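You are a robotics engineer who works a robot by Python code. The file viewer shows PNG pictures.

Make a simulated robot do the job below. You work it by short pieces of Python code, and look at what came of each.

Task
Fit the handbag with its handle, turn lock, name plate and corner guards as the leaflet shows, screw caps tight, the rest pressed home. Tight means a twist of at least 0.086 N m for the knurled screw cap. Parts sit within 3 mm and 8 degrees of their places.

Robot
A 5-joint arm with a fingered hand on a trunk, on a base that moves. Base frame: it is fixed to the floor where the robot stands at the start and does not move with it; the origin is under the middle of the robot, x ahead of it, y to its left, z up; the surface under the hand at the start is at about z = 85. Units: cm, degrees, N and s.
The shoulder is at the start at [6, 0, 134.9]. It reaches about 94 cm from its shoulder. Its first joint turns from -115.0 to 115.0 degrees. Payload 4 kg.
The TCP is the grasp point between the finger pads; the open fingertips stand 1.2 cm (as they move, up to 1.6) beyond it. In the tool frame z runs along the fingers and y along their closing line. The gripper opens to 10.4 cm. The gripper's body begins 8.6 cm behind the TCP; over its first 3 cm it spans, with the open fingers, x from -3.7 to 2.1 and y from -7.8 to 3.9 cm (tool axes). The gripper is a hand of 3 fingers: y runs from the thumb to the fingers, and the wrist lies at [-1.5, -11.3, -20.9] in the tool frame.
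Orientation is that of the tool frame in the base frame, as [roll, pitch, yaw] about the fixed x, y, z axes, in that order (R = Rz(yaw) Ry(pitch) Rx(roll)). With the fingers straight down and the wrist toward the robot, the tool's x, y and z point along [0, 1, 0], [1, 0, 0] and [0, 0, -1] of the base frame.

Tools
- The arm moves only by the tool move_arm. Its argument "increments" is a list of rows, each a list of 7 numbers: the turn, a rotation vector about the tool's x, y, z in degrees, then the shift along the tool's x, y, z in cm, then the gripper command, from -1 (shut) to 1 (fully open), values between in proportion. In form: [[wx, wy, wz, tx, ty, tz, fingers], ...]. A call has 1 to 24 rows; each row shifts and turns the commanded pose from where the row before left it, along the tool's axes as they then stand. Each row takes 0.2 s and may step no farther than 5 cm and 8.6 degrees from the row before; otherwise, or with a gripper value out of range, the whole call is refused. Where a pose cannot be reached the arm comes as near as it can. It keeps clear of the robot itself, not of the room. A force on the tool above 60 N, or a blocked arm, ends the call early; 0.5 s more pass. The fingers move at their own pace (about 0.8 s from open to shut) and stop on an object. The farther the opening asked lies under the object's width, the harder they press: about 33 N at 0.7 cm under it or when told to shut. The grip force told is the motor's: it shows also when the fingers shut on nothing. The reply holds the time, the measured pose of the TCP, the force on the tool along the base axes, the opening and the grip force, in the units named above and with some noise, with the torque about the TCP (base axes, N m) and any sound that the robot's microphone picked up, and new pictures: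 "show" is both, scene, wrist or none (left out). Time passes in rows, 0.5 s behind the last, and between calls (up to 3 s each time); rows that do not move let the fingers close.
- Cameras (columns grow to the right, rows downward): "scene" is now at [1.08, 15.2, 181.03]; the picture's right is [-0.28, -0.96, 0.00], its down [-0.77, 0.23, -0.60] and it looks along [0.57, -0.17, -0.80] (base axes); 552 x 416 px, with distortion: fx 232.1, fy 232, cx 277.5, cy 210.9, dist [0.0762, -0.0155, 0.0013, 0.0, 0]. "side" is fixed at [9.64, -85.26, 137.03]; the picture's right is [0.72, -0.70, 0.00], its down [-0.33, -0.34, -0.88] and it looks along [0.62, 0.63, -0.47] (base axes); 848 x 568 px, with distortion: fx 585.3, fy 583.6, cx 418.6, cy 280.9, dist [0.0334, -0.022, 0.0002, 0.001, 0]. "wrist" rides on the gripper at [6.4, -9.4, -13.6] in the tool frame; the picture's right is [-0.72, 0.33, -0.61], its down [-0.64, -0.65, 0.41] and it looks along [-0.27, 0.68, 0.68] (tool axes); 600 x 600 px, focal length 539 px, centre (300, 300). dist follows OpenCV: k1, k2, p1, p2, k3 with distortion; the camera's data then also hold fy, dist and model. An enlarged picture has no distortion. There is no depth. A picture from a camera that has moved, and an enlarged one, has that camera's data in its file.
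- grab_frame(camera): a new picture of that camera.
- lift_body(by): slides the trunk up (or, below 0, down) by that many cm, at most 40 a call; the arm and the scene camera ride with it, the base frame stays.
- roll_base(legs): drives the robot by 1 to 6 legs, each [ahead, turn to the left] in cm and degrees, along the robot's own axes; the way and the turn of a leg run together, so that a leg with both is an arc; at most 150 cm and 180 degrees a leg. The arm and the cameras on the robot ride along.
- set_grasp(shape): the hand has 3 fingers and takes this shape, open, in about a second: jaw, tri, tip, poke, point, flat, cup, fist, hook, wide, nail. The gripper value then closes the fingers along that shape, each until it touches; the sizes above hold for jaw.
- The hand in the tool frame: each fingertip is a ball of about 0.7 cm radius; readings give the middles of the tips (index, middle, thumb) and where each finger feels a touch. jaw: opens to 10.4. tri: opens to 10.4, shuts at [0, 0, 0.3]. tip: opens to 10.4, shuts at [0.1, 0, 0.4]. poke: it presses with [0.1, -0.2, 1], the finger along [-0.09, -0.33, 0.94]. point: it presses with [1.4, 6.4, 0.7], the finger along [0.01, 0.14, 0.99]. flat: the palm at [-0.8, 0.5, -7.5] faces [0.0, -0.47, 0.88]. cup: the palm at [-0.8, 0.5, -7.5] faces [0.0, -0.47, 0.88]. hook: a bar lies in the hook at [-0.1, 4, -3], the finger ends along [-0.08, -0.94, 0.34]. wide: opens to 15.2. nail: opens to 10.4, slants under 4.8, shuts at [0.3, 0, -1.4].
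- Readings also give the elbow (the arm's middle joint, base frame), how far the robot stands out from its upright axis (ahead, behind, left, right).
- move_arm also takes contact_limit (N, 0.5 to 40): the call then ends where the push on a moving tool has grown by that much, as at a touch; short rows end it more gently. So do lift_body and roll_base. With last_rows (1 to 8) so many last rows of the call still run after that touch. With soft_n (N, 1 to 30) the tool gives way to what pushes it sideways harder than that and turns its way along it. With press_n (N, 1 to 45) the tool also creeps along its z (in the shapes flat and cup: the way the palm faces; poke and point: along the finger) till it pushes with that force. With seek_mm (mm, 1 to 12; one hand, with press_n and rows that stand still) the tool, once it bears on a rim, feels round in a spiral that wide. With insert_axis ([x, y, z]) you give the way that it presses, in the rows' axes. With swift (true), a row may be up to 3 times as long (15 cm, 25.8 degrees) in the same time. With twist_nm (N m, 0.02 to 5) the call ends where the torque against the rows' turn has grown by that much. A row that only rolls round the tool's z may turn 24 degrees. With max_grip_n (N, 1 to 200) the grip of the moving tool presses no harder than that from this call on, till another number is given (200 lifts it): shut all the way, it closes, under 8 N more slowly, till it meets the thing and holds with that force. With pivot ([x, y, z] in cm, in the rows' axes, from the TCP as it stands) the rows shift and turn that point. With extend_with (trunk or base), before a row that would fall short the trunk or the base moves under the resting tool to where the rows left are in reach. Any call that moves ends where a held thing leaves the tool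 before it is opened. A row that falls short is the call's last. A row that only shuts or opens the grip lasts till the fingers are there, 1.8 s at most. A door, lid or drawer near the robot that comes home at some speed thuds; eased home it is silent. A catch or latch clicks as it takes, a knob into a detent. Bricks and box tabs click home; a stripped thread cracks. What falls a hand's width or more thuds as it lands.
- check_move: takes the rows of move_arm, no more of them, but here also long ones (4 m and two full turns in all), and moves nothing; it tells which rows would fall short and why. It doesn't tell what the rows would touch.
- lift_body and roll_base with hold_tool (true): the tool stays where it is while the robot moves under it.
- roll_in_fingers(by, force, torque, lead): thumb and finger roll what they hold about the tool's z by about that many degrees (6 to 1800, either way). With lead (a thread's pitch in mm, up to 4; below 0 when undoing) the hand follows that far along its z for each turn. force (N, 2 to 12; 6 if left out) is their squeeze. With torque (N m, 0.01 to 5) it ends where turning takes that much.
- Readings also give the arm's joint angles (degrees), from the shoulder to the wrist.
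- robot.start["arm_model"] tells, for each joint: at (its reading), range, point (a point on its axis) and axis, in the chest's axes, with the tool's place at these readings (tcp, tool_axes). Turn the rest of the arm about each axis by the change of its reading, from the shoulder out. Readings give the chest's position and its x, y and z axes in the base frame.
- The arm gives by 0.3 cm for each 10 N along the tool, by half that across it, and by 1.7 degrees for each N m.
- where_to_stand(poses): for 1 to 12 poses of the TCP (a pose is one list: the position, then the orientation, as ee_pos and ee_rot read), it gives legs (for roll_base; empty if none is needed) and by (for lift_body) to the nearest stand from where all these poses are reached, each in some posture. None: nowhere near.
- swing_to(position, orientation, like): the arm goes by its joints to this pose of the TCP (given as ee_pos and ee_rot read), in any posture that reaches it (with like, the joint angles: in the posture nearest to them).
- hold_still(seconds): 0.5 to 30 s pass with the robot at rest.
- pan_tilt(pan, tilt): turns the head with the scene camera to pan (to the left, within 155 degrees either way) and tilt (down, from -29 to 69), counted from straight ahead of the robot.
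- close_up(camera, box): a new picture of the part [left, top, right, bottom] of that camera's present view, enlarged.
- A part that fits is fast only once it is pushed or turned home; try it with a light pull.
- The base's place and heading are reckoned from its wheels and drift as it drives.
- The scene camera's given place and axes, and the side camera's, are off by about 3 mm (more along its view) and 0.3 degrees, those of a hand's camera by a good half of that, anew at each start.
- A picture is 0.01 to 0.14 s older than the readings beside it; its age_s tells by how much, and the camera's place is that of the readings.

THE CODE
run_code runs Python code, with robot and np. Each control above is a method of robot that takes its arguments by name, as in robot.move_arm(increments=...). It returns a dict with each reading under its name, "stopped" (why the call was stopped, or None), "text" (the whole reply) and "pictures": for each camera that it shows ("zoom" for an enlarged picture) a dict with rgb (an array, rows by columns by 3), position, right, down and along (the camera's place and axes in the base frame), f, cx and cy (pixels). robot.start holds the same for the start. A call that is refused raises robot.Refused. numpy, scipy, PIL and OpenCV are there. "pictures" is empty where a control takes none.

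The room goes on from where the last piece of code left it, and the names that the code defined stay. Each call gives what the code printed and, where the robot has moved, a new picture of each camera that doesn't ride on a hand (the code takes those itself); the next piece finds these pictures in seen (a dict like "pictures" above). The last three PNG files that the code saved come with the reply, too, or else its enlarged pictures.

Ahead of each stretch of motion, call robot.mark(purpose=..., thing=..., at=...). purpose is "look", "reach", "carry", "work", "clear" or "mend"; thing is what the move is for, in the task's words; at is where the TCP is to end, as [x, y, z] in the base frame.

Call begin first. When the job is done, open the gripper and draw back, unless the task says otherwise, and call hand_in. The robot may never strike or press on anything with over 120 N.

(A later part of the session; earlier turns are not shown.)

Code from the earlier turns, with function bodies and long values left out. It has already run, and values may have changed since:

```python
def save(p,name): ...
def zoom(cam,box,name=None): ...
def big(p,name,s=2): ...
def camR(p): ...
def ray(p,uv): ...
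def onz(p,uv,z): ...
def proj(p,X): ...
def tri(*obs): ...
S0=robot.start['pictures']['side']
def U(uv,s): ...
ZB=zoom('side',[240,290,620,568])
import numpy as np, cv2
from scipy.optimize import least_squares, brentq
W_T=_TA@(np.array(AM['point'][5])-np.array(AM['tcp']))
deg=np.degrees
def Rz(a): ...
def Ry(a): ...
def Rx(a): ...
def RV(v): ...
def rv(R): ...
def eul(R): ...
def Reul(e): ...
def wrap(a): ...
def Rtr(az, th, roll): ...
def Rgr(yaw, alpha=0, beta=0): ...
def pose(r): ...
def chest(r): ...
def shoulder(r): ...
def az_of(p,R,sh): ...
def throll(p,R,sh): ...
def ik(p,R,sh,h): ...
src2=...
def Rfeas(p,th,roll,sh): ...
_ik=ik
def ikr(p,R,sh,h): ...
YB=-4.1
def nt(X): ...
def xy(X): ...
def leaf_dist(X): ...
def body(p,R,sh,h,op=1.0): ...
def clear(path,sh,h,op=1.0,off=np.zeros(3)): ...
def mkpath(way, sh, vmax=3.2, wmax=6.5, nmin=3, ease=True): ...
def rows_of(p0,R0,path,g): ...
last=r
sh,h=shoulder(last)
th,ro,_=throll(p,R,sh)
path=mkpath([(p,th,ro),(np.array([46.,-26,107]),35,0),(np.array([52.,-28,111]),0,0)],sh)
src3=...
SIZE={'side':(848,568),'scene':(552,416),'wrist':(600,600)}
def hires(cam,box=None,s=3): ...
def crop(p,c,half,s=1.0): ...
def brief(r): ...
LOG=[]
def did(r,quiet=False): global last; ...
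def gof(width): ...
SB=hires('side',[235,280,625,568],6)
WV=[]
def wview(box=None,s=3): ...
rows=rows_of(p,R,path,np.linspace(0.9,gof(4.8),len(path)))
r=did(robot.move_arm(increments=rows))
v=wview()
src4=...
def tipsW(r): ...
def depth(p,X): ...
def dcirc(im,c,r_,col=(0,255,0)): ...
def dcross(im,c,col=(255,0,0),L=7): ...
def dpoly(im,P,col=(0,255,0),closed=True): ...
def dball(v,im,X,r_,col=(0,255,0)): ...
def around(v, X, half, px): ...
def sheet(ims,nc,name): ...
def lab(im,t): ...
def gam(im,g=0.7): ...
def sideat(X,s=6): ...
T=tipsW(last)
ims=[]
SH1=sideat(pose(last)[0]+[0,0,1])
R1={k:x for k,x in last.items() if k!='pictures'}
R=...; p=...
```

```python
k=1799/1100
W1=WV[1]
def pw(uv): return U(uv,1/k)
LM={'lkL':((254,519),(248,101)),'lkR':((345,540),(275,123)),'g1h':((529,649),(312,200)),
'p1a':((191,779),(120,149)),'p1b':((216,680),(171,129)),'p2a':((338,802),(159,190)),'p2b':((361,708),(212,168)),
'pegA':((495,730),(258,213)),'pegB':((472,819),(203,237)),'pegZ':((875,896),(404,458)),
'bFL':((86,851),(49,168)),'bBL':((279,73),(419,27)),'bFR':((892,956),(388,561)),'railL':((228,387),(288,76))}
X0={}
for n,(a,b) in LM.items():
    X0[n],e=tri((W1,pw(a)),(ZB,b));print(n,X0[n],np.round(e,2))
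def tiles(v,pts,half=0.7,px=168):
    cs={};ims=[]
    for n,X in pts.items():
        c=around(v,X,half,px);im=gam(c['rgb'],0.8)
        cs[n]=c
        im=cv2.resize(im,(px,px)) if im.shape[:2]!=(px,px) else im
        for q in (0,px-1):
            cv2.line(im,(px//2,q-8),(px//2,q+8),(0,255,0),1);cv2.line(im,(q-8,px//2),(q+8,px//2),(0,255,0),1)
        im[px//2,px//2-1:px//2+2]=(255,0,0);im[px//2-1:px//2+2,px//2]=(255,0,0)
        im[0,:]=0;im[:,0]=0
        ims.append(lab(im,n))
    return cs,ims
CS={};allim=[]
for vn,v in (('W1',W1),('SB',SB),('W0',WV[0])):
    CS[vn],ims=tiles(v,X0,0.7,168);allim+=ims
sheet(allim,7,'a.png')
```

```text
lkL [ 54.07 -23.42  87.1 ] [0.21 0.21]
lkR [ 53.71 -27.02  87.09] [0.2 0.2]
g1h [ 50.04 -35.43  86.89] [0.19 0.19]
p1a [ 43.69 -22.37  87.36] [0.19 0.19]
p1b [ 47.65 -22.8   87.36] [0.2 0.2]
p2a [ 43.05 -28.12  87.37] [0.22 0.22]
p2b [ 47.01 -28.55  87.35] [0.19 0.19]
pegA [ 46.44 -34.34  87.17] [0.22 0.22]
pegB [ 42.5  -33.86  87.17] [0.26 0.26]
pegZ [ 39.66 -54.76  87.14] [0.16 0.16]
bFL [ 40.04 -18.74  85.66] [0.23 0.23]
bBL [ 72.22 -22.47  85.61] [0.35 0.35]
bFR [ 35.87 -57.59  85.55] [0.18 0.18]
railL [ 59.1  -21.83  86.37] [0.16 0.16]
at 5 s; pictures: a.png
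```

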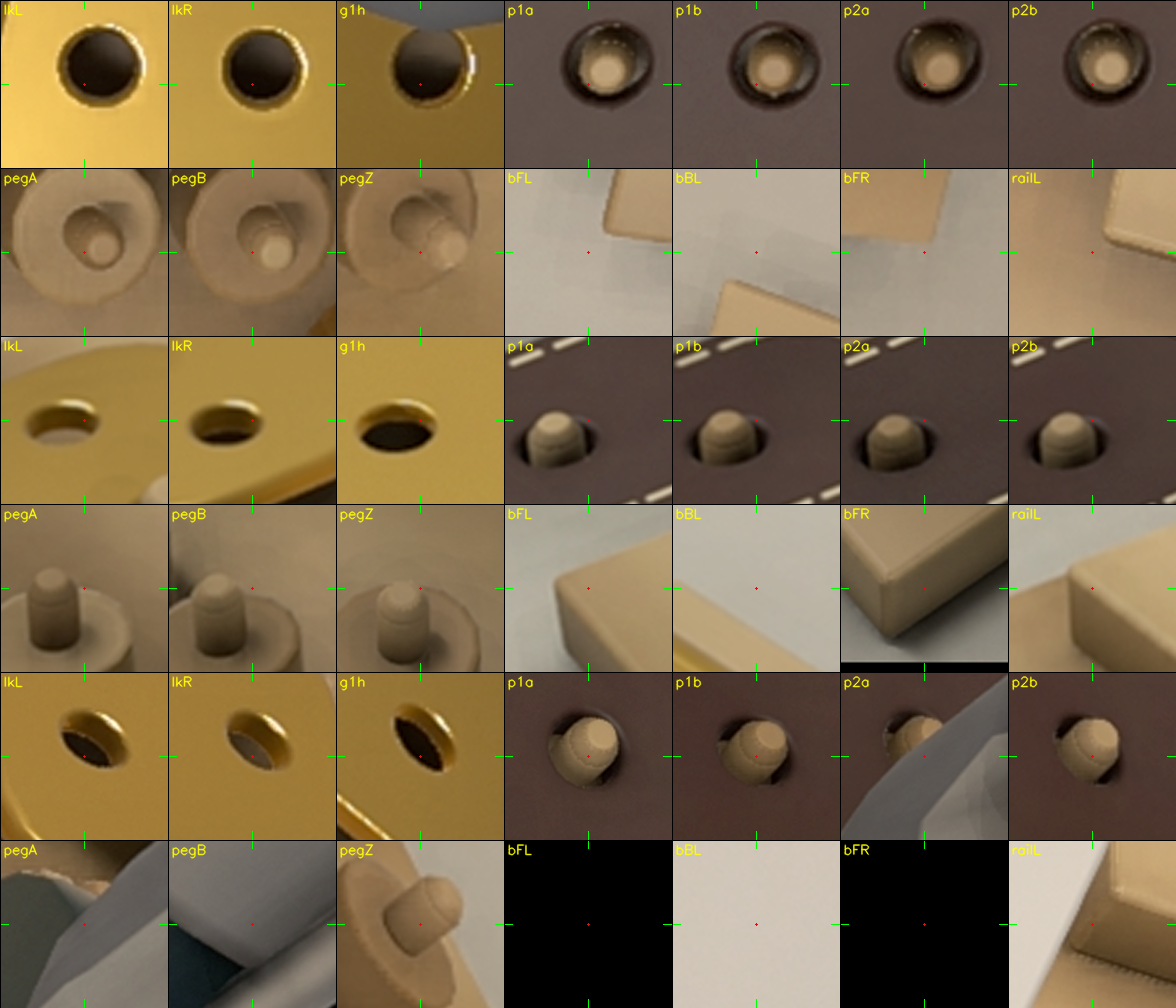

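```python
names=list(X0)
clk={'W1':dict(lkL=(101,66),lkR=(264,68),g1h=(433,66),p1a=(606,73),p1b=(773,70),p2a=(940,68),p2b=(1109,69),pegA=(103,247),pegB=(275,251),pegZ=(453,246),bFL=(605,232),bFR=(933,241),railL=(1106,235)),
'SB':dict(lkL=(62,422),lkR=(226,422),g1h=(396,425),p1a=(555,422),p1b=(727,421),p2a=(895,426),p2b=(1067,423),pegA=(51,577),pegB=(218,582),pegZ=(403,592),bFL=(556,580),bFR=(888,580),railL=(1071,569)),
'W0':dict(lkL=(95,737),lkR=(260,739),g1h=(426,738),p1a=(603,740),p1b=(771,739),p2b=(1103,739),pegZ=(451,910),railL=(1110,885))}
def nopix(v): return {k:x for k,x in v.items() if k not in('rgb','r')}
OBS=[]  # (camera kind, stand, view, uv, landmark name or fixed point, sigma cm)
for vn,d in clk.items():
    for n,uv in d.items(): OBS.append(('side' if vn=='SB' else 'wrist',0,nopix(CS[vn][n]),np.array(uv)%168,n,0.02))
T=tipsW(R1);T0=tipsW(WV[0]['r'])
c=nopix(around(WV[1],T.mean(0),3.5,620));OBS+=[('wrist',0,c,np.array((327,146)),T[0],0.06),('wrist',0,c,np.array((423,226)),T[1],0.06)]
c=nopix(around(WV[0],T0[:2].mean(0),3.0,620));OBS+=[('wrist',0,c,np.array((256,250)),T0[0],0.06),('wrist',0,c,np.array((373,364)),T0[1],0.06)]
c=nopix(around(SH1,T.mean(0),5,620));OBS+=[('side',0,c,np.array(uv),X,0.08) for uv,X in zip([(395,368),(406,403),(80,175)],T)]
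def corr(v,d):
    o=dict(v);M=camR(v);o['position']=np.array(v['position'])+M.T@d[:3];M=RV(d[3:])@M;o['right'],o['down'],o['along']=M;return o
def BA(OBS,L0):
    ns=sorted({o[4] for o in OBS if isinstance(o[4],str)})
    def res(x):
        D={'wrist':x[:6],'side':x[6:12]};L=dict(zip(ns,x[12:].reshape(-1,3)));out=[]
        for kind,stn,v,uv,n,sg in OBS:
            c=corr(v,D[kind]);X=L[n] if isinstance(n,str) else n
            out+=list((proj(c,X)-uv)*depth(c,X)/c['f']/sg)
        return np.r_[out,x[:3]/0.15,x[3:6]/0.17,x[6:9]/np.array([.3,.3,.5]),x[9:12]/0.3]
    s=least_squares(res,np.r_[np.zeros(12),np.ravel([L0[n] for n in ns])])
    cov=np.linalg.inv(s.jac.T@s.jac)
    return s,dict(zip(ns,s.x[12:].reshape(-1,3))),np.sqrt(np.diag(cov))
s,L,sd=BA(OBS,X0)
print(s.x[:12],sd[:12],np.sqrt(np.mean(s.fun**2)),np.abs(s.fun).max())
for n in L: print(n,L[n],nt(L[n]))
DW=s.x[:6];DS=s.x[6:12]
p,R=pose(R1);print(R.T@(corr(W1,DW)['position']-p))
```

```text
[ 0.04 -0.01 -0.25  0.03  0.32  0.03  0.26  0.11 -0.13 -0.12  0.03 -0.01] [0.05 0.05 0.09 0.08 0.09 0.07 0.14 0.16 0.2  0.11 0.1  0.1 ] 0.5720293338221363 2.170533210124914
bFL [ 40.07 -18.56  85.7 ] [ 41.29 -15.64  85.7 ]
bFR [ 35.87 -57.49  85.52] [ 39.89 -54.77  85.52]
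g1h [ 50.13 -35.34  86.8 ] [ 52.53 -31.67  86.8 ]
lkL [ 54.2  -23.28  87.05] [ 55.72 -19.34  87.05]
lkR [ 53.81 -26.88  87.03] [ 55.6  -22.96  87.03]
p1a [ 43.67 -22.25  87.37] [ 45.15 -19.07  87.37]
p1b [ 47.68 -22.68  87.35] [ 49.18 -19.21  87.35]
p2a [ 43.06 -28.02  87.3 ] [ 44.95 -24.87  87.3 ]
p2b [ 47.05 -28.46  87.31] [ 48.97 -25.02  87.31]
pegA [ 46.44 -34.26  87.29] [ 48.77 -30.85  87.29]
pegB [ 42.45 -33.82  87.29] [ 44.76 -30.7   87.29]
pegZ [ 39.64 -54.88  87.17] [ 43.46 -51.9   87.17]
railL [ 59.28 -21.64  86.49] [ 60.67 -17.35  86.49]
[  6.29  -9.63 -13.76]
at 5 s; pictures: none, as the robot has not moved
```

```python
LEVEL=[['bFL','bFR'],['pegA','pegB','pegZ'],['p1a','p1b','p2a','p2b'],['lkL','lkR']]
def BA(OBS,L0):
    ns=sorted({o[4] for o in OBS if isinstance(o[4],str)}); nst=max(o[1] for o in OBS)
    def res(x):
        D={'wrist':x[:6],'side':x[6:12]};SS=np.r_[np.zeros(3),x[12:12+3*nst]].reshape(-1,3);L=dict(zip(ns,x[12+3*nst:].reshape(-1,3)));out=[]
        for kind,stn,v,uv,n,sg in OBS:
            c=corr(v,D[kind]);X=L[n] if isinstance(n,str) else n
            if kind=='wrist' and isinstance(n,str): X=Rz(-SS[stn,2])@(X-np.r_[SS[stn,:2],0])
            if kind=='side' and not isinstance(n,str): X=Rz(SS[stn,2])@X+np.r_[SS[stn,:2],0]
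            out+=list((proj(c,X)-uv)*depth(c,X)/c['f']/sg)
        for g in LEVEL:
            z=np.array([L[n][2] for n in g if n in L]);out+=list((z-z.mean())/0.02) if len(z)>1 else []
        return np.r_[out,x[:3]/0.15,x[3:6]/0.17,x[6:9]/np.array([.3,.3,.5]),x[9:12]/0.3,SS[1:].ravel()/2]
    s=least_squares(res,np.r_[np.zeros(12+3*nst),np.ravel([L0[n] for n in ns])])
    cov=np.linalg.inv(s.jac.T@s.jac)
    return s,dict(zip(ns,s.x[12+3*nst:].reshape(-1,3))),np.sqrt(np.diag(cov))
s,L,sd=BA(OBS,X0);DW=s.x[:6];DS=s.x[6:12]
print(s.x[:12],np.sqrt(np.mean(s.fun**2)));print({n:nt(L[n]).round(2).tolist() for n in L})
robot.mark(purpose='reach',thing='lock plate',at=[54.0,-25.1,87.2])
r=did(robot.roll_base(legs=[[-1.5,-94.1],[15.7,0]],hold_tool=True));print(r['text'])
print(nt(shoulder(r)[0]))
```

```text
[-0.03  0.05 -0.29 -0.1   0.14 -0.03  0.12  0.12 -0.14 -0.15 -0.08  0.18] 0.672864942897492
{'bFL': [41.34, -15.67, 85.61], 'bFR': [39.93, -54.83, 85.58], 'g1h': [52.57, -31.72, 86.82], 'lkL': [55.78, -19.38, 87.04], 'lkR': [55.65, -23.0, 87.04], 'p1a': [45.2, -19.1, 87.32], 'p1b': [49.24, -19.24, 87.31], 'p2a': [45.0, -24.92, 87.29], 'p2b': [49.01, -25.06, 87.3], 'pegA': [48.81, -30.89, 87.27], 'pegB': [44.8, -30.74, 87.26], 'pegZ': [43.49, -51.96, 87.23], 'railL': [60.73, -17.39, 86.5]}
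t 21.7 pos [52.6, -26.42, 110.97] rot [-142.9, 0.0, 58.4] F [-0.2, 0.6, -0.3] M [0.01, 0.01, 0.0] w 4.68 gf 0.1 stop None
  q [-85.4, 49.7, 0.0, 79.4, 0.0, 51.0, 22.4] base [-2.16, -14.07, -94.1] chest [-2.16, -14.33, 134.92] -94.54 tips [[0.55, 3.05, 0.42], [-1.03, 3.07, 0.43], [-0.01, -3.21, 0.34]] {}
time_s: 21.7
ee_pos: [52.6, -26.42, 110.97]
ee_rot: [-142.9, 0.0, 58.4]
force: [-0.2, 0.6, -0.3]
moment: [0.01, 0.01, 0.0]
gripper_width: 4.68
grasp_force: 0.1
shape: jaw
fingertips: [[0.55, 3.05, 0.42], [-1.03, 3.07, 0.43], [-0.01, -3.21, 0.34]]
joint angles: [-85.4, 49.7, 0.0, 79.4, 0.0, 51.0, 22.4]
elbow: [25.42, -24.59, 154.12]
trunk travel left (down, up): [-86.2, 12.8]
robot x, y, heading: [-2.16, -14.07, -94.1]
stands out: [28.6, 28.6, 63.7, 32.6]
chest position: [-2.16, -14.33, 134.92]
chest axes: [[-0.0791, -0.9969, -0.0006], [0.9969, -0.0791, -0.0003], [0.0002, -0.0006, 1.0]]
head pan, tilt: [60.0, 68.8]
[ -1.18 -20.45 134.92]
at 22 s; pictures: scene, side
```

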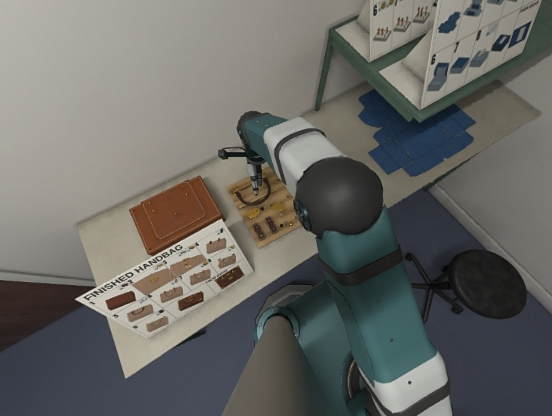

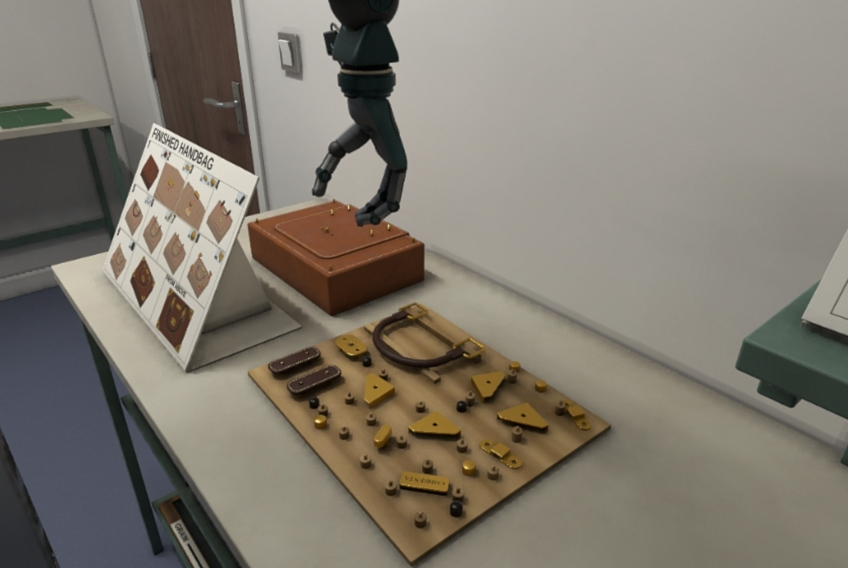

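```python
src5=r'''
# ODO: world = Rz(ODO[2]) @ odometry + ODO[:2]
def o2w(X,O=None): O=ODO if O is None else O; return np.asarray(X,float)@Rz(O[2]).T+np.r_[O[:2],0]
def w2o(X,O=None): O=ODO if O is None else O; return (np.asarray(X,float)-np.r_[O[:2],0])@Rz(O[2])
def wcam(v,O=None):
    O=ODO if O is None else O
    c=corr(v,DW);c['position']=o2w(c['position'],O);c['right'],c['down'],c['along']=camR(c)@Rz(O[2]).T;return c
def scam(v): return corr(v,DS)
def wpose(r=None):
    p,R=pose(last if r is None else r);return o2w(p),Rz(ODO[2])@R
def wsh(r=None):
    s,h=shoulder(last if r is None else r);return o2w(s),h+ODO[2]
def rect(c,C,half,res,yaw=None):
    # top view about world point C; picture up = +n, left = +t
    yaw=YB if yaw is None else yaw
    h=np.array(half,float)*np.ones(2);w_,h_=(2*h/res).round().astype(int)
    uu,vv=np.meshgrid(np.arange(w_),np.arange(h_))
    Q=np.stack([-(vv-h_/2)*res,-(uu-w_/2)*res,0*uu],-1)@Rz(yaw).T+C
    m=proj(c,Q).astype(np.float32);im=c['rgb']
    k=res*c['f']/depth(c,C)
    if k>1.5:
        x0,y0=np.maximum(0,m.reshape(-1,2).min(0)-20).astype(int);x1,y1=(m.reshape(-1,2).max(0)+20).astype(int)
        sub=im[y0:max(y1,0),x0:max(x1,0)]
        if sub.size: im=cv2.GaussianBlur(sub,(0,0),0.35*k);m=m-np.array([x0,y0],np.float32)
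    return cv2.remap(im,m[...,0],m[...,1],cv2.INTER_CUBIC)
def hp(im,s=6):
    g=np.log(im.astype(np.float32).mean(2)+12);return cv2.GaussianBlur(g,(0,0),0.8)-cv2.GaussianBlur(g,(0,0),s)
def subpk(S):
    j,i=np.unravel_index(S.argmax(),S.shape);o=[float(i),float(j)]
    if 0<i<S.shape[1]-1: o[0]+=0.5*(S[j,i-1]-S[j,i+1])/(S[j,i-1]-2*S[j,i]+S[j,i+1])
    if 0<j<S.shape[0]-1: o[1]+=0.5*(S[j-1,i]-S[j+1,i])/(S[j-1,i]-2*S[j,i]+S[j+1,i])
    return np.array(o),float(S[j,i])
def match(cref,c,X,half=1.0,search=2.0,res=0.025):
    a=hp(rect(cref,X,half,res));b=hp(rect(c,X,half+search,res))
    S=cv2.matchTemplate(b,a,cv2.TM_CCOEFF_NORMED);o,sc=subpk(S);o=(o-(np.array(S.shape[::-1])-1)/2)*res
    return X+xy([-o[1],-o[0],0]),sc
def fit2d(A,B,w=None):
    # rigid map taking A to B
    A=np.asarray(A)[:,:2];B=np.asarray(B)[:,:2];a=A-A.mean(0);b=B-B.mean(0)
    an=deg(np.arctan2((a[:,0]*b[:,1]-a[:,1]*b[:,0]).sum(),(a*b).sum()));t=B.mean(0)-Rz(an)[:2,:2]@A.mean(0)
    return np.r_[t,an],A@Rz(an)[:2,:2].T+t-B
def comp(D,O): return np.r_[Rz(D[2])[:2,:2]@O[:2]+D[:2],O[2]+D[2]]
def grid(im,half,res,step=0.5,col=(0,255,255)):
    im=im.copy();H,W=im.shape[:2]
    for a in np.arange(-20,20.01,step):
        for b in np.arange(-20,20.01,step):
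            x,y=int(round(W/2+a/res)),int(round(H/2+b/res))
            if 1<=x<W-1 and 1<=y<H-1: im[y,x-1:x+2]=col;im[y-1:y+2,x]=col
    dcross(im,(W/2,H/2),(255,0,0),6);return im
'''
open('kin5.py','w').write(src5);exec(src5)
ODO=np.zeros(3)
REF=wcam(W1,np.zeros(3))
v=wview()
pts=[L['lkL'],L['lkR'],L['p1a']-[1.2,0,.2],L['p2b']+[1.2,0,-.2],L['bFL'],L['railL'],L['pegA']]+[onz(REF,pw(uv),z) for uv,z in (((301,133),87),((690,265),87),((279,73),85.6))]
for it in range(2):
    c=wcam(v);M=[match(REF,c,X,1.0,2.5 if it==0 else .3) for X in pts]
    ok=[i for i,m in enumerate(M) if m[1]>0.7]
    D,e=fit2d([M[i][0] for i in ok],[pts[i] for i in ok]);ODO=comp(D,ODO);print(ODO,len(ok),np.abs(e).max())
print(wpose()[0],eul(wpose()[1]),nt(wsh()[0]),wsh()[1])
sc=seen['scene']
for n,uv,z in [('seat',(448,275),50),('seat',(475,318),50),('foot',(414,255),3),('foot',(404,283),3),('foot',(424,313),3),('tableR',(540,113),85),('wall',(436,186),0),('wall',(551,282),0)]: print(n,nt(o2w(onz(sc,uv,z))))
big(zoom('scene',[370,150,552,340]),'a.png')
```

```text
[ 0.03 -0.4  -1.3 ] 10 0.03181119877255867
[ 0.05 -0.35 -1.35] 10 0.03558375014779358
[ 52.01 -28.   110.97] [-142.9     0.     57.05] [ -1.58 -20.76 134.92] -95.88966405878959
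seat [-13.75 -95.21  50.  ]
seat [-34.17 -90.6   50.  ]
foot [  -4.06 -115.56    3.  ]
foot [-15.01 -95.51   3.  ]
foot [-35.76 -93.18   3.  ]
tableR [  28.59 -165.06   85.  ]
wall [  29.11 -173.23    0.  ]
wall [ -65.06 -182.5     0.  ]
at 22 s; pictures: a.png
```

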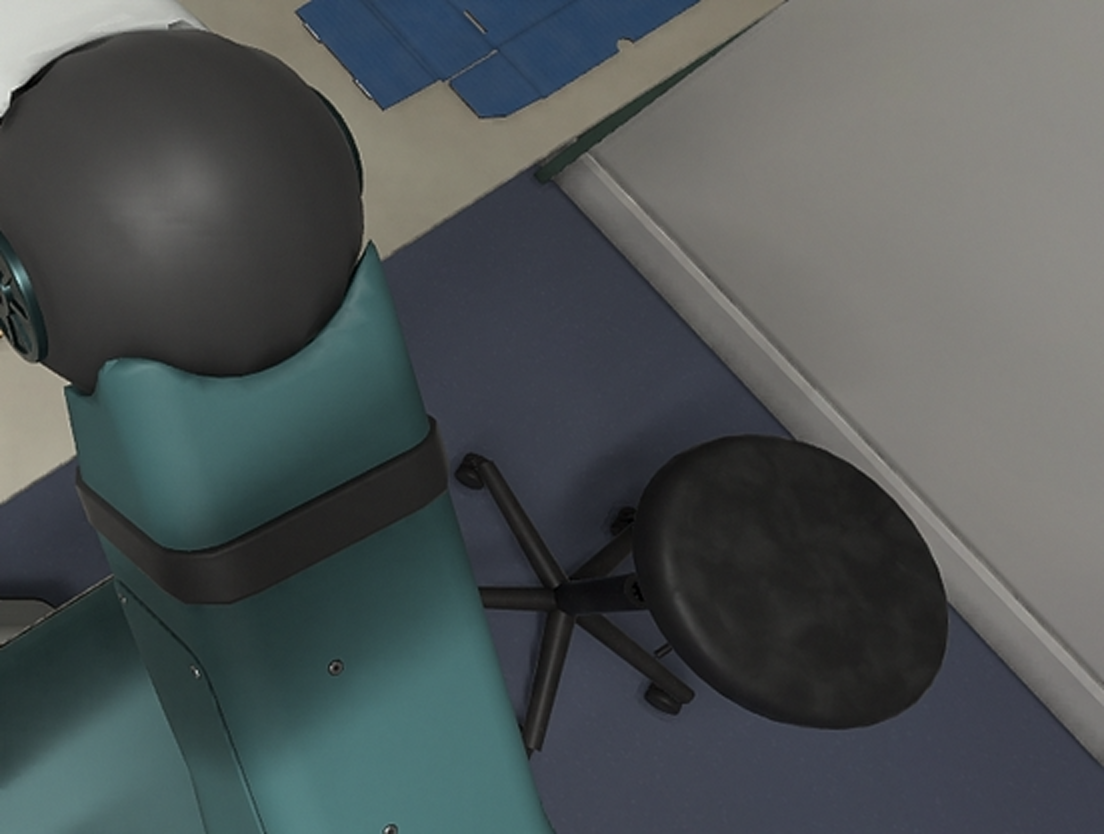

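```python
src6=r'''
def solve_pick(p,yaw,alpha=0,flip=False,sh=None):
    sh=wsh()[0] if sh is None else sh
    def f(b):
        R=Rgr(yaw,alpha,b);return throll(p,R,sh)[2]
    b=brentq(f,-50,50);R=Rgr(yaw,alpha,b);th,ro,_=throll(p,R,sh);return R,th,ro,b
def solve_place(p,Rd,wyaw=3.0,sh=None):
    sh=wsh()[0] if sh is None else sh
    th,ro,_=throll(p,Rd,sh)
    s=least_squares(lambda x:rv(Rfeas(p,x[0],x[1],sh)@Rd.T)*[1,1,wyaw],[th,ro])
    R=Rfeas(p,*s.x,sh);return R,s.x[0],s.x[1],rv(R@Rd.T)
def here():
    p,R=wpose();th,ro,_=throll(p,R,wsh()[0]);return (p,th,ro)
def plan(way,vmax=3.2,wmax=6.5,nmin=3,ease=True,op=0.5,show=True):
    sh,h=wsh();path=mkpath([here()]+[(np.array(w[0],float),w[1],w[2]) for w in way],sh,vmax,wmax,nmin,ease)
    if show:
        Q=np.array([np.r_[ikr(*q,sh,h)['q'],ikr(*q,sh,h)['D']] for q in path]);print('rows',len(path),'clear',{k:float(x) for k,x in clear(path,sh,h,op).items()},'qmin',Q.min(0).round(0),'qmax',Q.max(0).round(1))
    return path
def run(path,g,extra=0,quiet=False,**kw):
    global G
    gs=np.broadcast_to(g,(len(path),)).astype(float)
    rows=rows_of(*wpose(),path,gs)+[[0,0,0,0,0,0,float(gs[-1])]]*extra;G=float(gs[-1])
    n=-(-len(rows)//24);k=-(-len(rows)//n)
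    for i in range(0,len(rows),k):
        r=did(robot.move_arm(increments=rows[i:i+k],**kw),quiet or i+k<len(rows))
        if r['stopped']: print('STOPPED',r['stopped']);break
    p,R=wpose();print('  nt',nt(p),'err',nt(p-path[-1][0]),'rot err',rv(R@path[-1][1].T))
    return r
'''
open('kin6.py','w').write(src6);exec(src6)
lockC=(L['lkL']+L['lkR'])/2;d=nt(L['lkL']-L['lkR']);lockYaw=YB-deg(np.arctan2(d[0],d[1]));print(nt(lockC),lockYaw)
did(robot.lift_body(by=-9))
tgt=lockC+xy([0,0.1,3.2])
R,th,ro,b=solve_pick(tgt,lockYaw);print(th,ro,b)
path=plan([(tgt+xy([0,0,3]),th*0.8,ro+3),(tgt,th,ro)],vmax=2.5)
G=gof(4.8)
run(path,G)
v=wview();c=wcam(v)
save(cv2.resize(v['rgb'],(900,900),interpolation=cv2.INTER_AREA),'a.png')
save(grid(rect(c,lockC,(4,3),0.01),(4,3),0.01),'b.png')
```

```text
[ 55.71 -21.19  87.04] -6.131166466319302
t 23.4 pos [52.61, -26.3, 101.98] rot [-142.9, 0.0, 58.4] F [0.2, -1.0, -0.1] M [-0.03, -0.01, 0.02] w 4.68 gf 0.0 stop None
  q [-85.4, 49.7, 0.0, 79.3, 0.0, 51.1, 22.4] base [-2.16, -14.05, -94.1] chest [-2.05, -14.14, 125.97] -94.54 tips [[0.55, 3.05, 0.42], [-1.03, 3.07, 0.43], [-0.01, -3.21, 0.34]] {}
36.99987288808537 -0.00653137497069323 0.0042879373976238006
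rows 8 clear {'fore': 9.5, 'upper': 33.6, 'hand': 8.7, 'cam': 2.4, 'tip': 13.3, 'fing': 12.2} qmin [-90.  48.  81. -16.  -0.  48.] qmax [-85.9  53.7 105.   48.   20.5  57.6]
t 25.3 pos [54.61, -23.36, 90.3] rot [-179.8, 0.0, 85.3] F [-0.9, 0.1, -0.2] M [0.04, -0.04, 0.02] w 4.69 gf 0.0 stop None
  q [-89.7, 53.8, 0.0, 105.0, 0.0, -15.5, -0.2] base [-2.16, -14.05, -94.1] chest [-2.04, -14.14, 125.98] -94.54 tips [[0.55, 3.05, 0.42], [-1.03, 3.07, 0.43], [-0.01, -3.21, 0.34]] {"joints allow a turn about the tool's z of": [0.0, 0.0]}
  nt [ 55.74 -21.06  90.3 ] err [0.03 0.03 0.06] rot err [0.03 0.2  0.08]
at 25 s; pictures: scene, side, a.png, b.png
```

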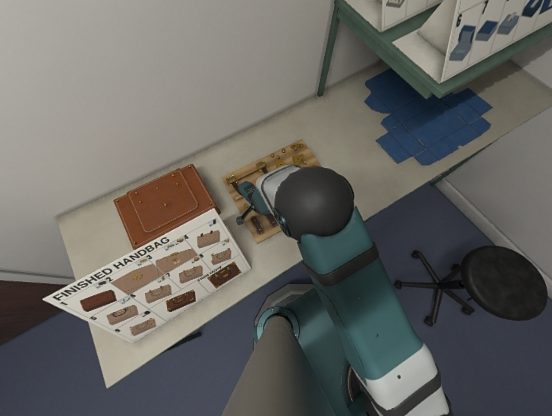

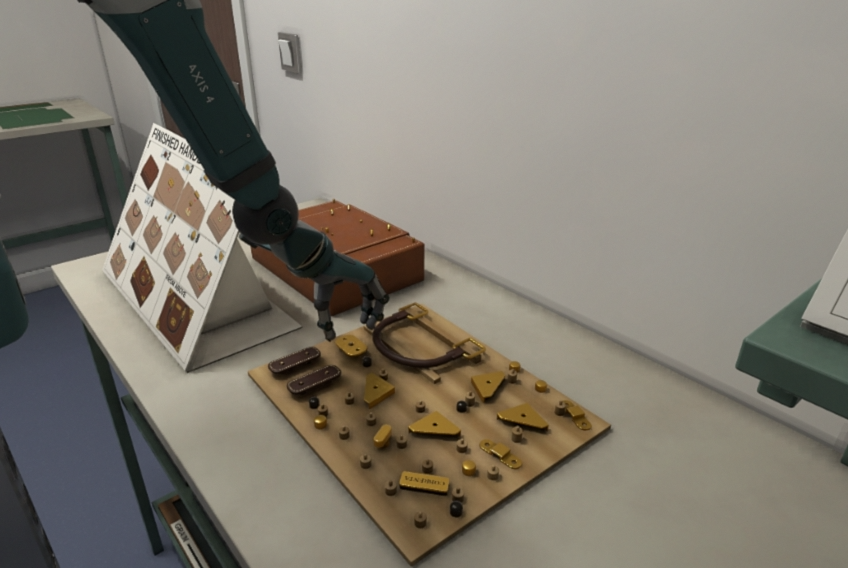

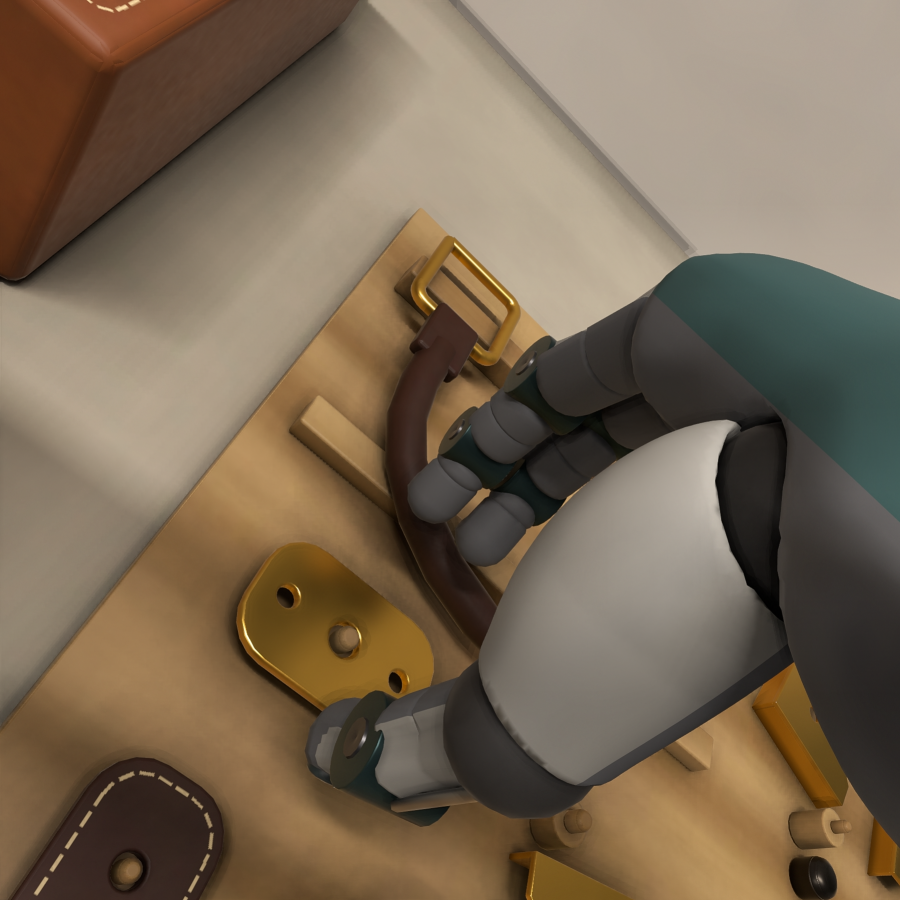

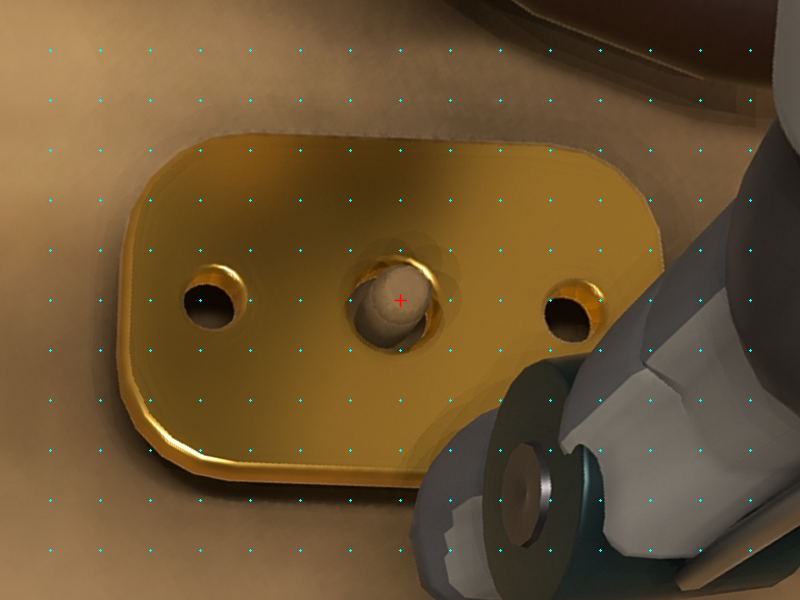

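```python
im=grid(rect(REF,lockC+xy([2,-1,0]),(6,5),0.015),(6,5),0.015,1.0)
save(im,'a.png')
sv=sideat(lockC+[0,0,2]);c2=around(scam(sv),lockC+[0,0,2.5],(6.5,4.5),1000);im=gam(c2['rgb'])
for X in o2w(tipsW(last)): dball(c2,im,X,0.7)
save(im,'b.png')
```

```text
at 25 s; pictures: a.png, b.png
```

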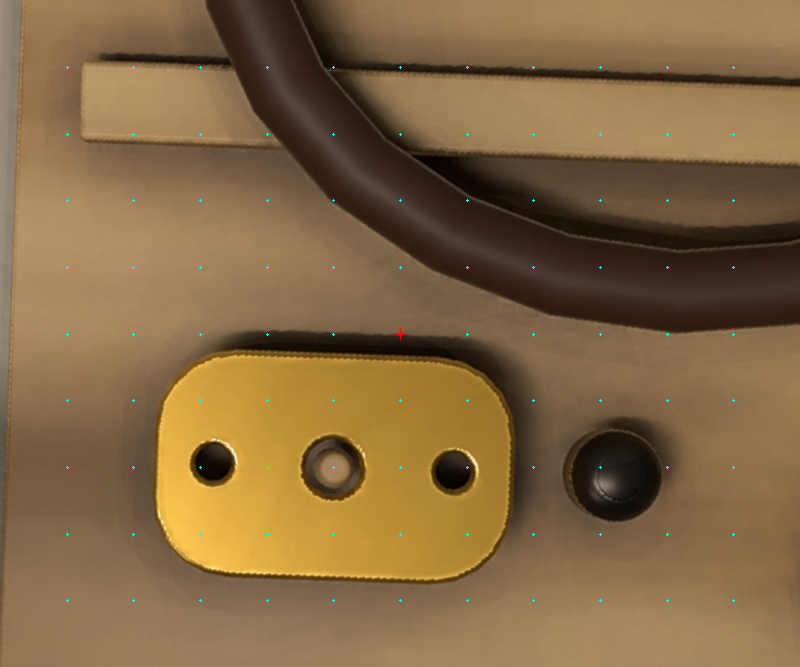

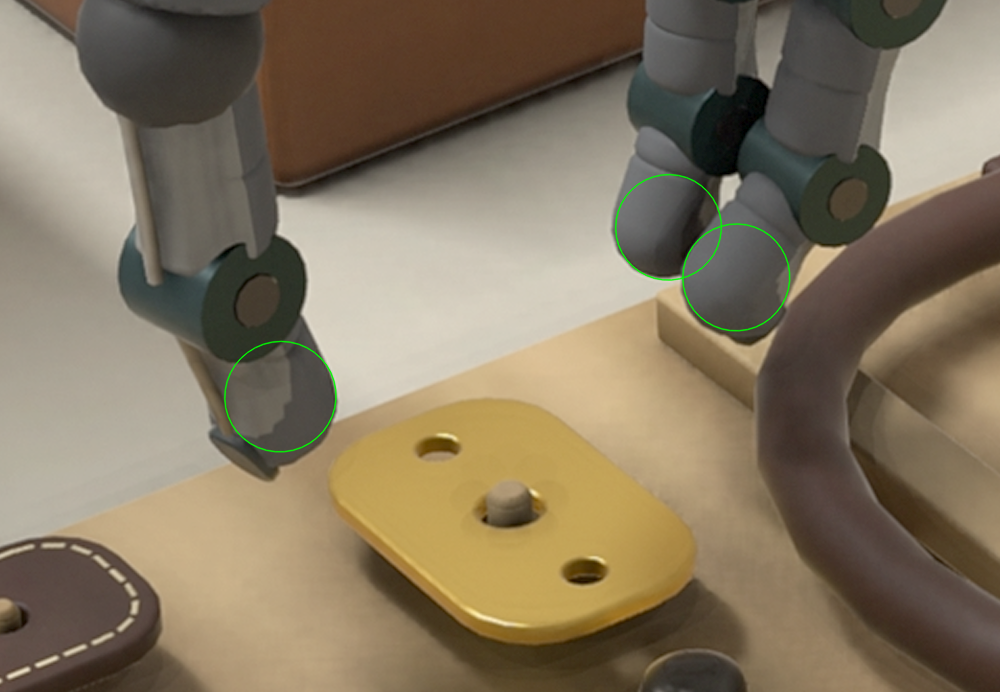

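```python
ODO=comp(np.r_[xy([0.04,-0.05]),0],ODO)
tgt=lockC+xy([0.10,0.62,0]);tgt[2]=87.36
R,th,ro,b=solve_pick(tgt,lockYaw);print(th,ro,b)
path=plan([(tgt+[0,0,1.6],th,ro),(tgt,th,ro)],vmax=0.55,nmin=6)
run(path,gof(3.95),contact_limit=4)
def snapw(C,half=(4,3),res=0.01,box=None,step=0.5):
    if box is None:
        c0=wcam(robot.grab_frame(camera='wrist')['pictures']['wrist']);uv=proj(c0,C);m=max(half)*1.45*c0['f']/depth(c0,C);box=[uv[0]-m,uv[1]-m,uv[0]+m,uv[1]+m]
    v=wview(box);c=wcam(v);return c,grid(rect(c,C,half,res),half,res,step)
def snaps(C,half=(4,3),px=800,balls=False):
    c2=around(scam(sideat(C)),C,half,px);im=gam(c2['rgb'],0.8)
    if balls:
        for X in o2w(tipsW(last)): dball(c2,im,X,0.7)
    return c2,im
c,im=snapw(lockC);c2,im2=snaps(lockC+[0,0,0.5],balls=True);sheet([im,im2],2,'a.png')
```

```text
37.00169115403429 0.658096425105511 -0.3957050044605072
rows 7 clear {'fore': 8.7, 'upper': 31.0, 'hand': 8.3, 'cam': 2.1, 'tip': 16.8, 'fing': 13.7} qmin [-90.  54. 103. -18.   0.  48.] qmax [-89.9  58.1 104.7 -15.5   0.7  49.2]
t 27.4 pos [54.71, -22.95, 87.89] rot [179.8, -0.2, 85.3] F [-0.4, 0.3, 1.6] M [-0.03, -0.05, 0.02] w 3.96 gf 0.1 stop stopped in row 7: the force on the tool changed by as much as was asked; the commanded pose now lies on the row's line, as far along as the tool got
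  q [-90.2, 57.7, 0.0, 103.0, 0.0, -17.8, 0.4] base [-2.16, -14.05, -94.1] chest [-2.07, -14.13, 125.97] -94.54 tips [[0.63, 2.7, 0.35], [-1.08, 2.75, 0.39], [-0.08, -2.72, 0.4]] {'touch': [None, [-1.27, 4.26, -0.04], None], "joints allow a turn about the tool's z of": [0.0, 0.0], 'stopped in row 7': "the force on the tool changed by as much as was asked; the commanded pose now lies on the row's line, as far along as the tool got"}
STOPPED stopped in row 7: the force on the tool changed by as much as was asked; the commanded pose now lies on the row's line, as far along as the tool got
  nt [ 55.86 -20.69  87.89] err [ 0.05 -0.12  0.53] rot err [-0.22 -0.18  0.08]
at 27 s; pictures: scene, side, a.png
```

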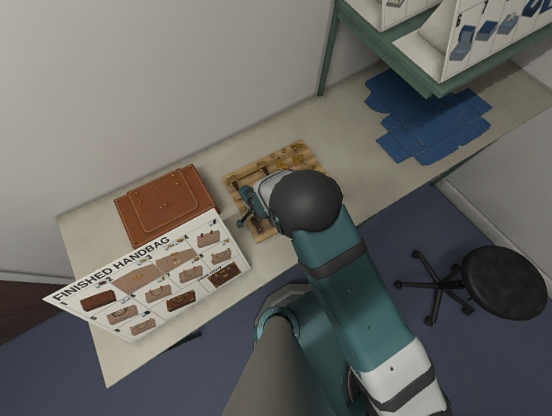

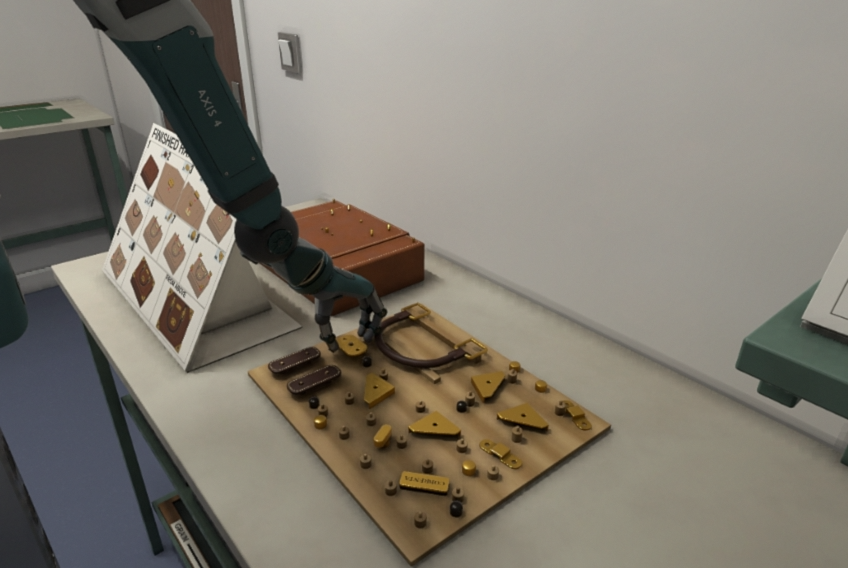

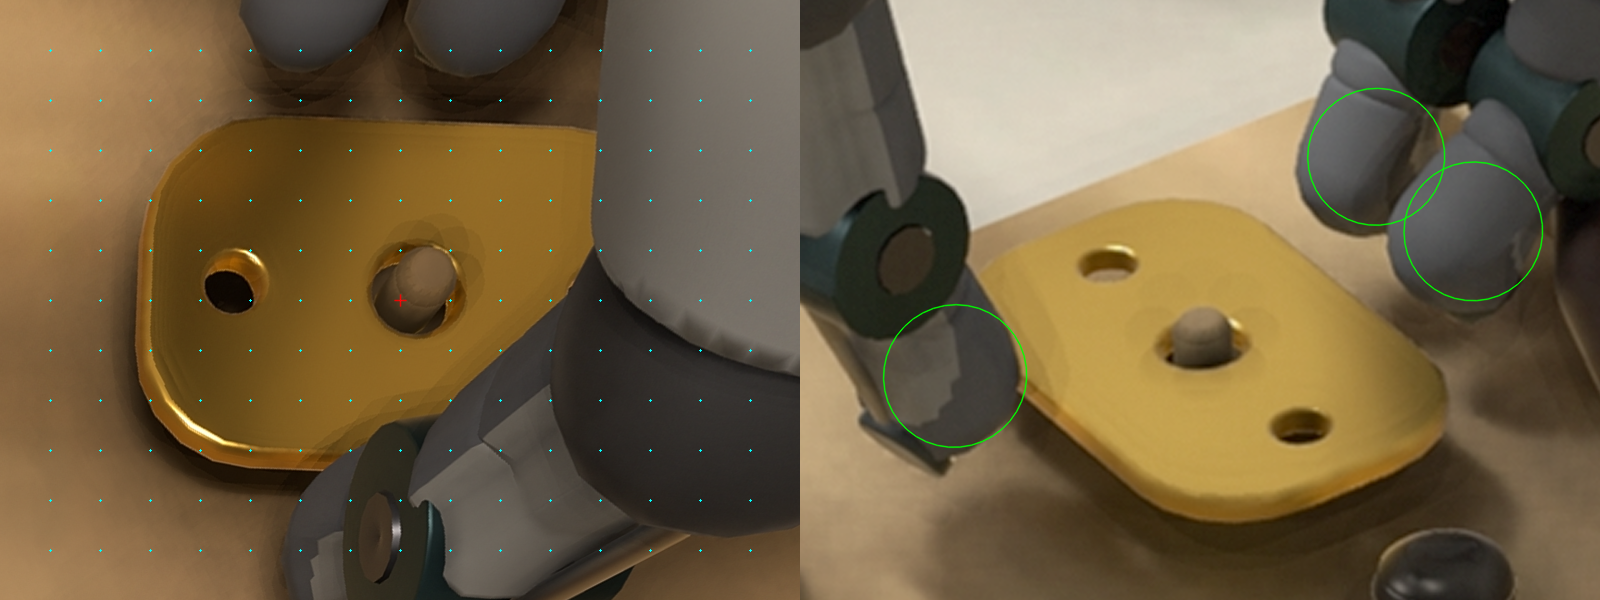

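```python
for vv in WV:
    p,R=pose(vv['r']);print(R.T@(vv['position']-p),vv['position'],vv['age_s'],rv(camR(vv)@R@(camR(WV[1])@pose(WV[1]['r'])[1]).T))
g=robot.grab_frame(camera='wrist');print({k:x for k,x in g.items() if k!='pictures'});print(nopix(g['pictures']['wrist']))
v=wview();c=wcam(v)
for X in [L['lkL'],L['railL'],pts[7],pts[9]]:
    m=match(REF,c,X,0.8,0.5);print(nt(X),nt(m[0]-X),m[1], nt(match(REF,wcam(WV[3]),X,0.8,0.5)[0]-X))
hm=xy([63.5,-24,87])
a=around(scam(SB),hm,(10,6),900)['rgb'];b=around(scam(hires('side',[330,290,500,400],6)),hm,(10,6),900)['rgb']
sheet([b,np.dstack([a[...,1],b[...,1],b[...,1]])],2,'a.png')
```

```text
[  6.22  -9.44 -13.65] [ 31.09  -6.59 109.84] 0.105 [-0.02  0.12 -0.11]
[  6.25  -9.48 -13.57] [ 55.94 -23.12 127.65] 0.119 [0. 0. 0.]
[  6.35  -9.47 -13.62] [ 56.49 -21.36 127.54] 0.11 [0.05 0.01 0.04]
[  6.31  -9.56 -13.62] [ 45.65 -16.29 103.95] 0.113 [ 0.08 -0.03  0.15]
[  6.24  -9.41 -13.59] [ 45.79 -16.   101.47] 0.104 [ 0.01  0.07 -0.05]
{'stopped': None, 'text': 'taken', 'taken': ''}
{'position': array([ 45.79, -16.  , 101.47]), 'right': array([ 0.26, -0.75,  0.61]), 'down': array([-0.7 , -0.58, -0.41]), 'along': array([ 0.66, -0.32, -0.68]), 'f': 539.3, 'cx': 300.0, 'cy': 300.0, 'age_s': 0.104}
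[ 55.78 -19.38  87.04] [ 0.07 -0.14  0.  ] 0.5506598949432373 [0.01 0.05 0.  ]
[ 60.73 -17.39  86.5 ] [ 0.1  -0.11  0.  ] 0.5579684376716614 [-0.04  0.03  0.  ]
[ 70.95 -18.16  87.  ] [ 0.21 -0.48  0.  ] 0.18016617000102997 [ 0.36 -0.1   0.  ]
[ 73.44 -16.85  85.6 ] [ 0.3 -0.2  0. ] 0.44780221581459045 [ 0.08 -0.06  0.  ]
at 27 s; pictures: a.png
```

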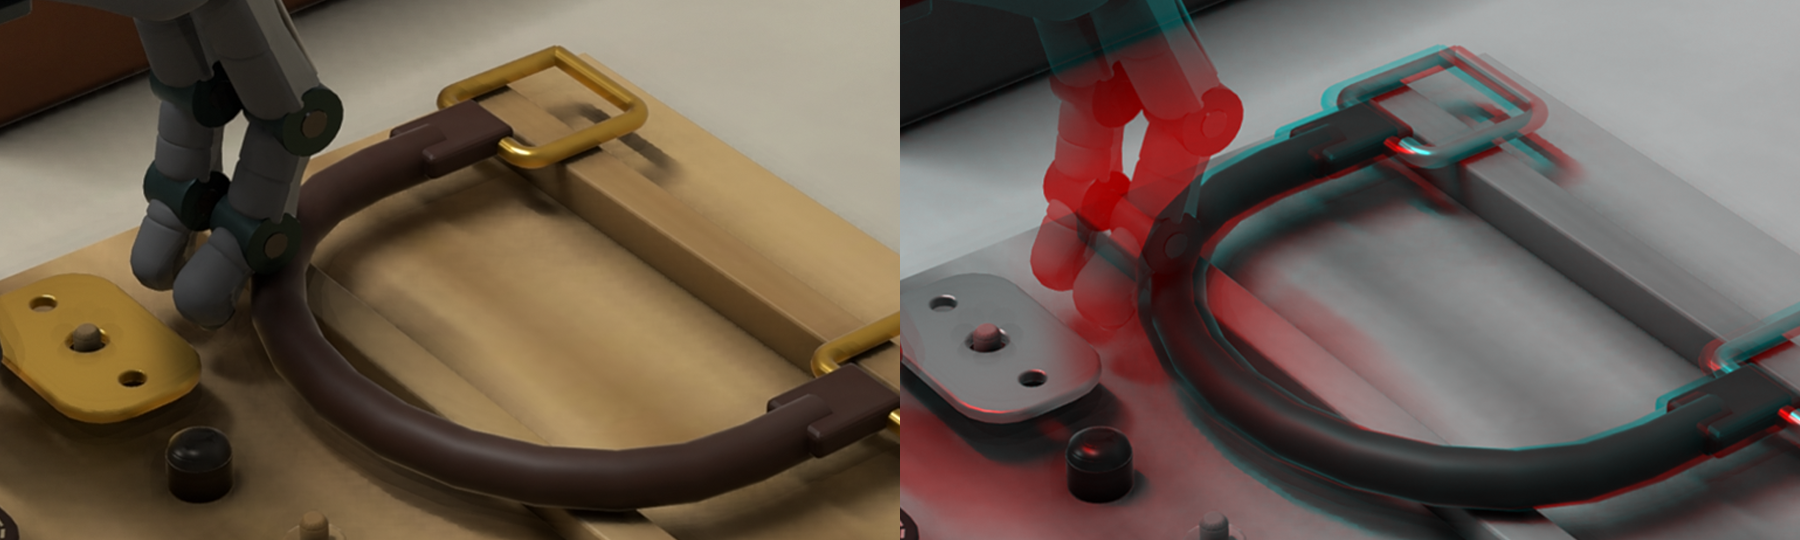

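```python
def rel(d,g=None,n=3,extra=0,rot=None,quiet=False,**kw):
    # small shift d (n,t,z); keeps the hand's lean, so every row stays in reach
    p,th,ro=here();sh=wsh()[0];q=p+xy(d)
    R0=Rfeas(p,th,ro,sh)
    if rot is not None: th2,ro2=rot
    else: th2,ro2=th,ro
    path=[]
    for u in np.arange(1,n+1)/n:
        x=p+(q-p)*u;path.append((x,Rfeas(x,th+(th2-th)*u,ro+(ro2-ro)*u,sh)))
    global G
    gs=np.broadcast_to(G if g is None else g,(n,)).astype(float);G=float(gs[-1])
    rows=rows_of(p,R0,path,gs)+[[0,0,0,0,0,0,G]]*extra
    r=did(robot.move_arm(increments=rows,**kw),quiet);print('  nt',nt(wpose()[0]),'stop',r['stopped'] and r['stopped'][:70]);return r
def grip(g,n=1,**kw):
    global G
    G=g;return did(robot.move_arm(increments=[[0,0,0,0,0,0,g]]*n,**kw))
rel([-0.17,0.03,-0.33],g=gof(3.55),n=6,contact_limit=3)
grip(-1,2,max_grip_n=10)
c,im=snapw(lockC);c2,im2=snaps(lockC+[0,0,0.5],balls=True);sheet([im,im2],2,'a.png')
```

```text
t 28.5 pos [54.69, -22.94, 87.85] rot [-180.0, -0.3, 85.3] F [-1.3, 0.7, -0.1] M [0.0, 0.0, -0.01] w 3.67 gf 0.1 stop stopped in row 2: the force on the tool changed by as much as was asked; the commanded pose now lies on the row's line, as far along as the tool got
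  q [-90.2, 57.7, 0.0, 103.0, 0.0, -17.7, 0.4] base [-2.16, -14.05, -94.1] chest [-2.06, -14.14, 125.97] -94.54 tips [[0.63, 2.7, 0.35], [-1.08, 2.56, 0.35], [0.07, -2.88, 0.36]] {'touch': [None, [-1.43, 4.17, 0.03], None], "joints allow a turn about the tool's z of": [0.0, 0.0], 'stopped in row 2': "the force on the tool changed by as much as was asked; the commanded pose now lies on the row's line, as far along as the tool got"}
  nt [ 55.84 -20.68  87.85] stop stopped in row 2: the force on the tool changed by as much as was aske
t 29.8 pos [54.77, -22.98, 88.11] rot [-180.0, -0.3, 85.3] F [-0.4, -0.3, 5.2] M [0.0, 0.02, -0.02] w 2.65 gf 7.4 stop None
  q [-90.2, 57.4, 0.0, 103.1, 0.0, -17.5, 0.5] base [-2.16, -14.05, -94.1] chest [-2.09, -14.13, 125.98] -94.54 tips [[0.58, 1.74, 0.29], [-1.07, 1.88, 0.28], [-0.05, -1.72, 0.12]] {'mean force': [0.11, 0.25, 1.69], 'touch': [[0.57, 1.62, 0.95], [-1.16, 1.59, 0.82], [-0.3, -1.81, 1.0]], "joints allow a turn about the tool's z of": [0.0, 0.0]}
at 30 s; pictures: scene, side, a.png
```

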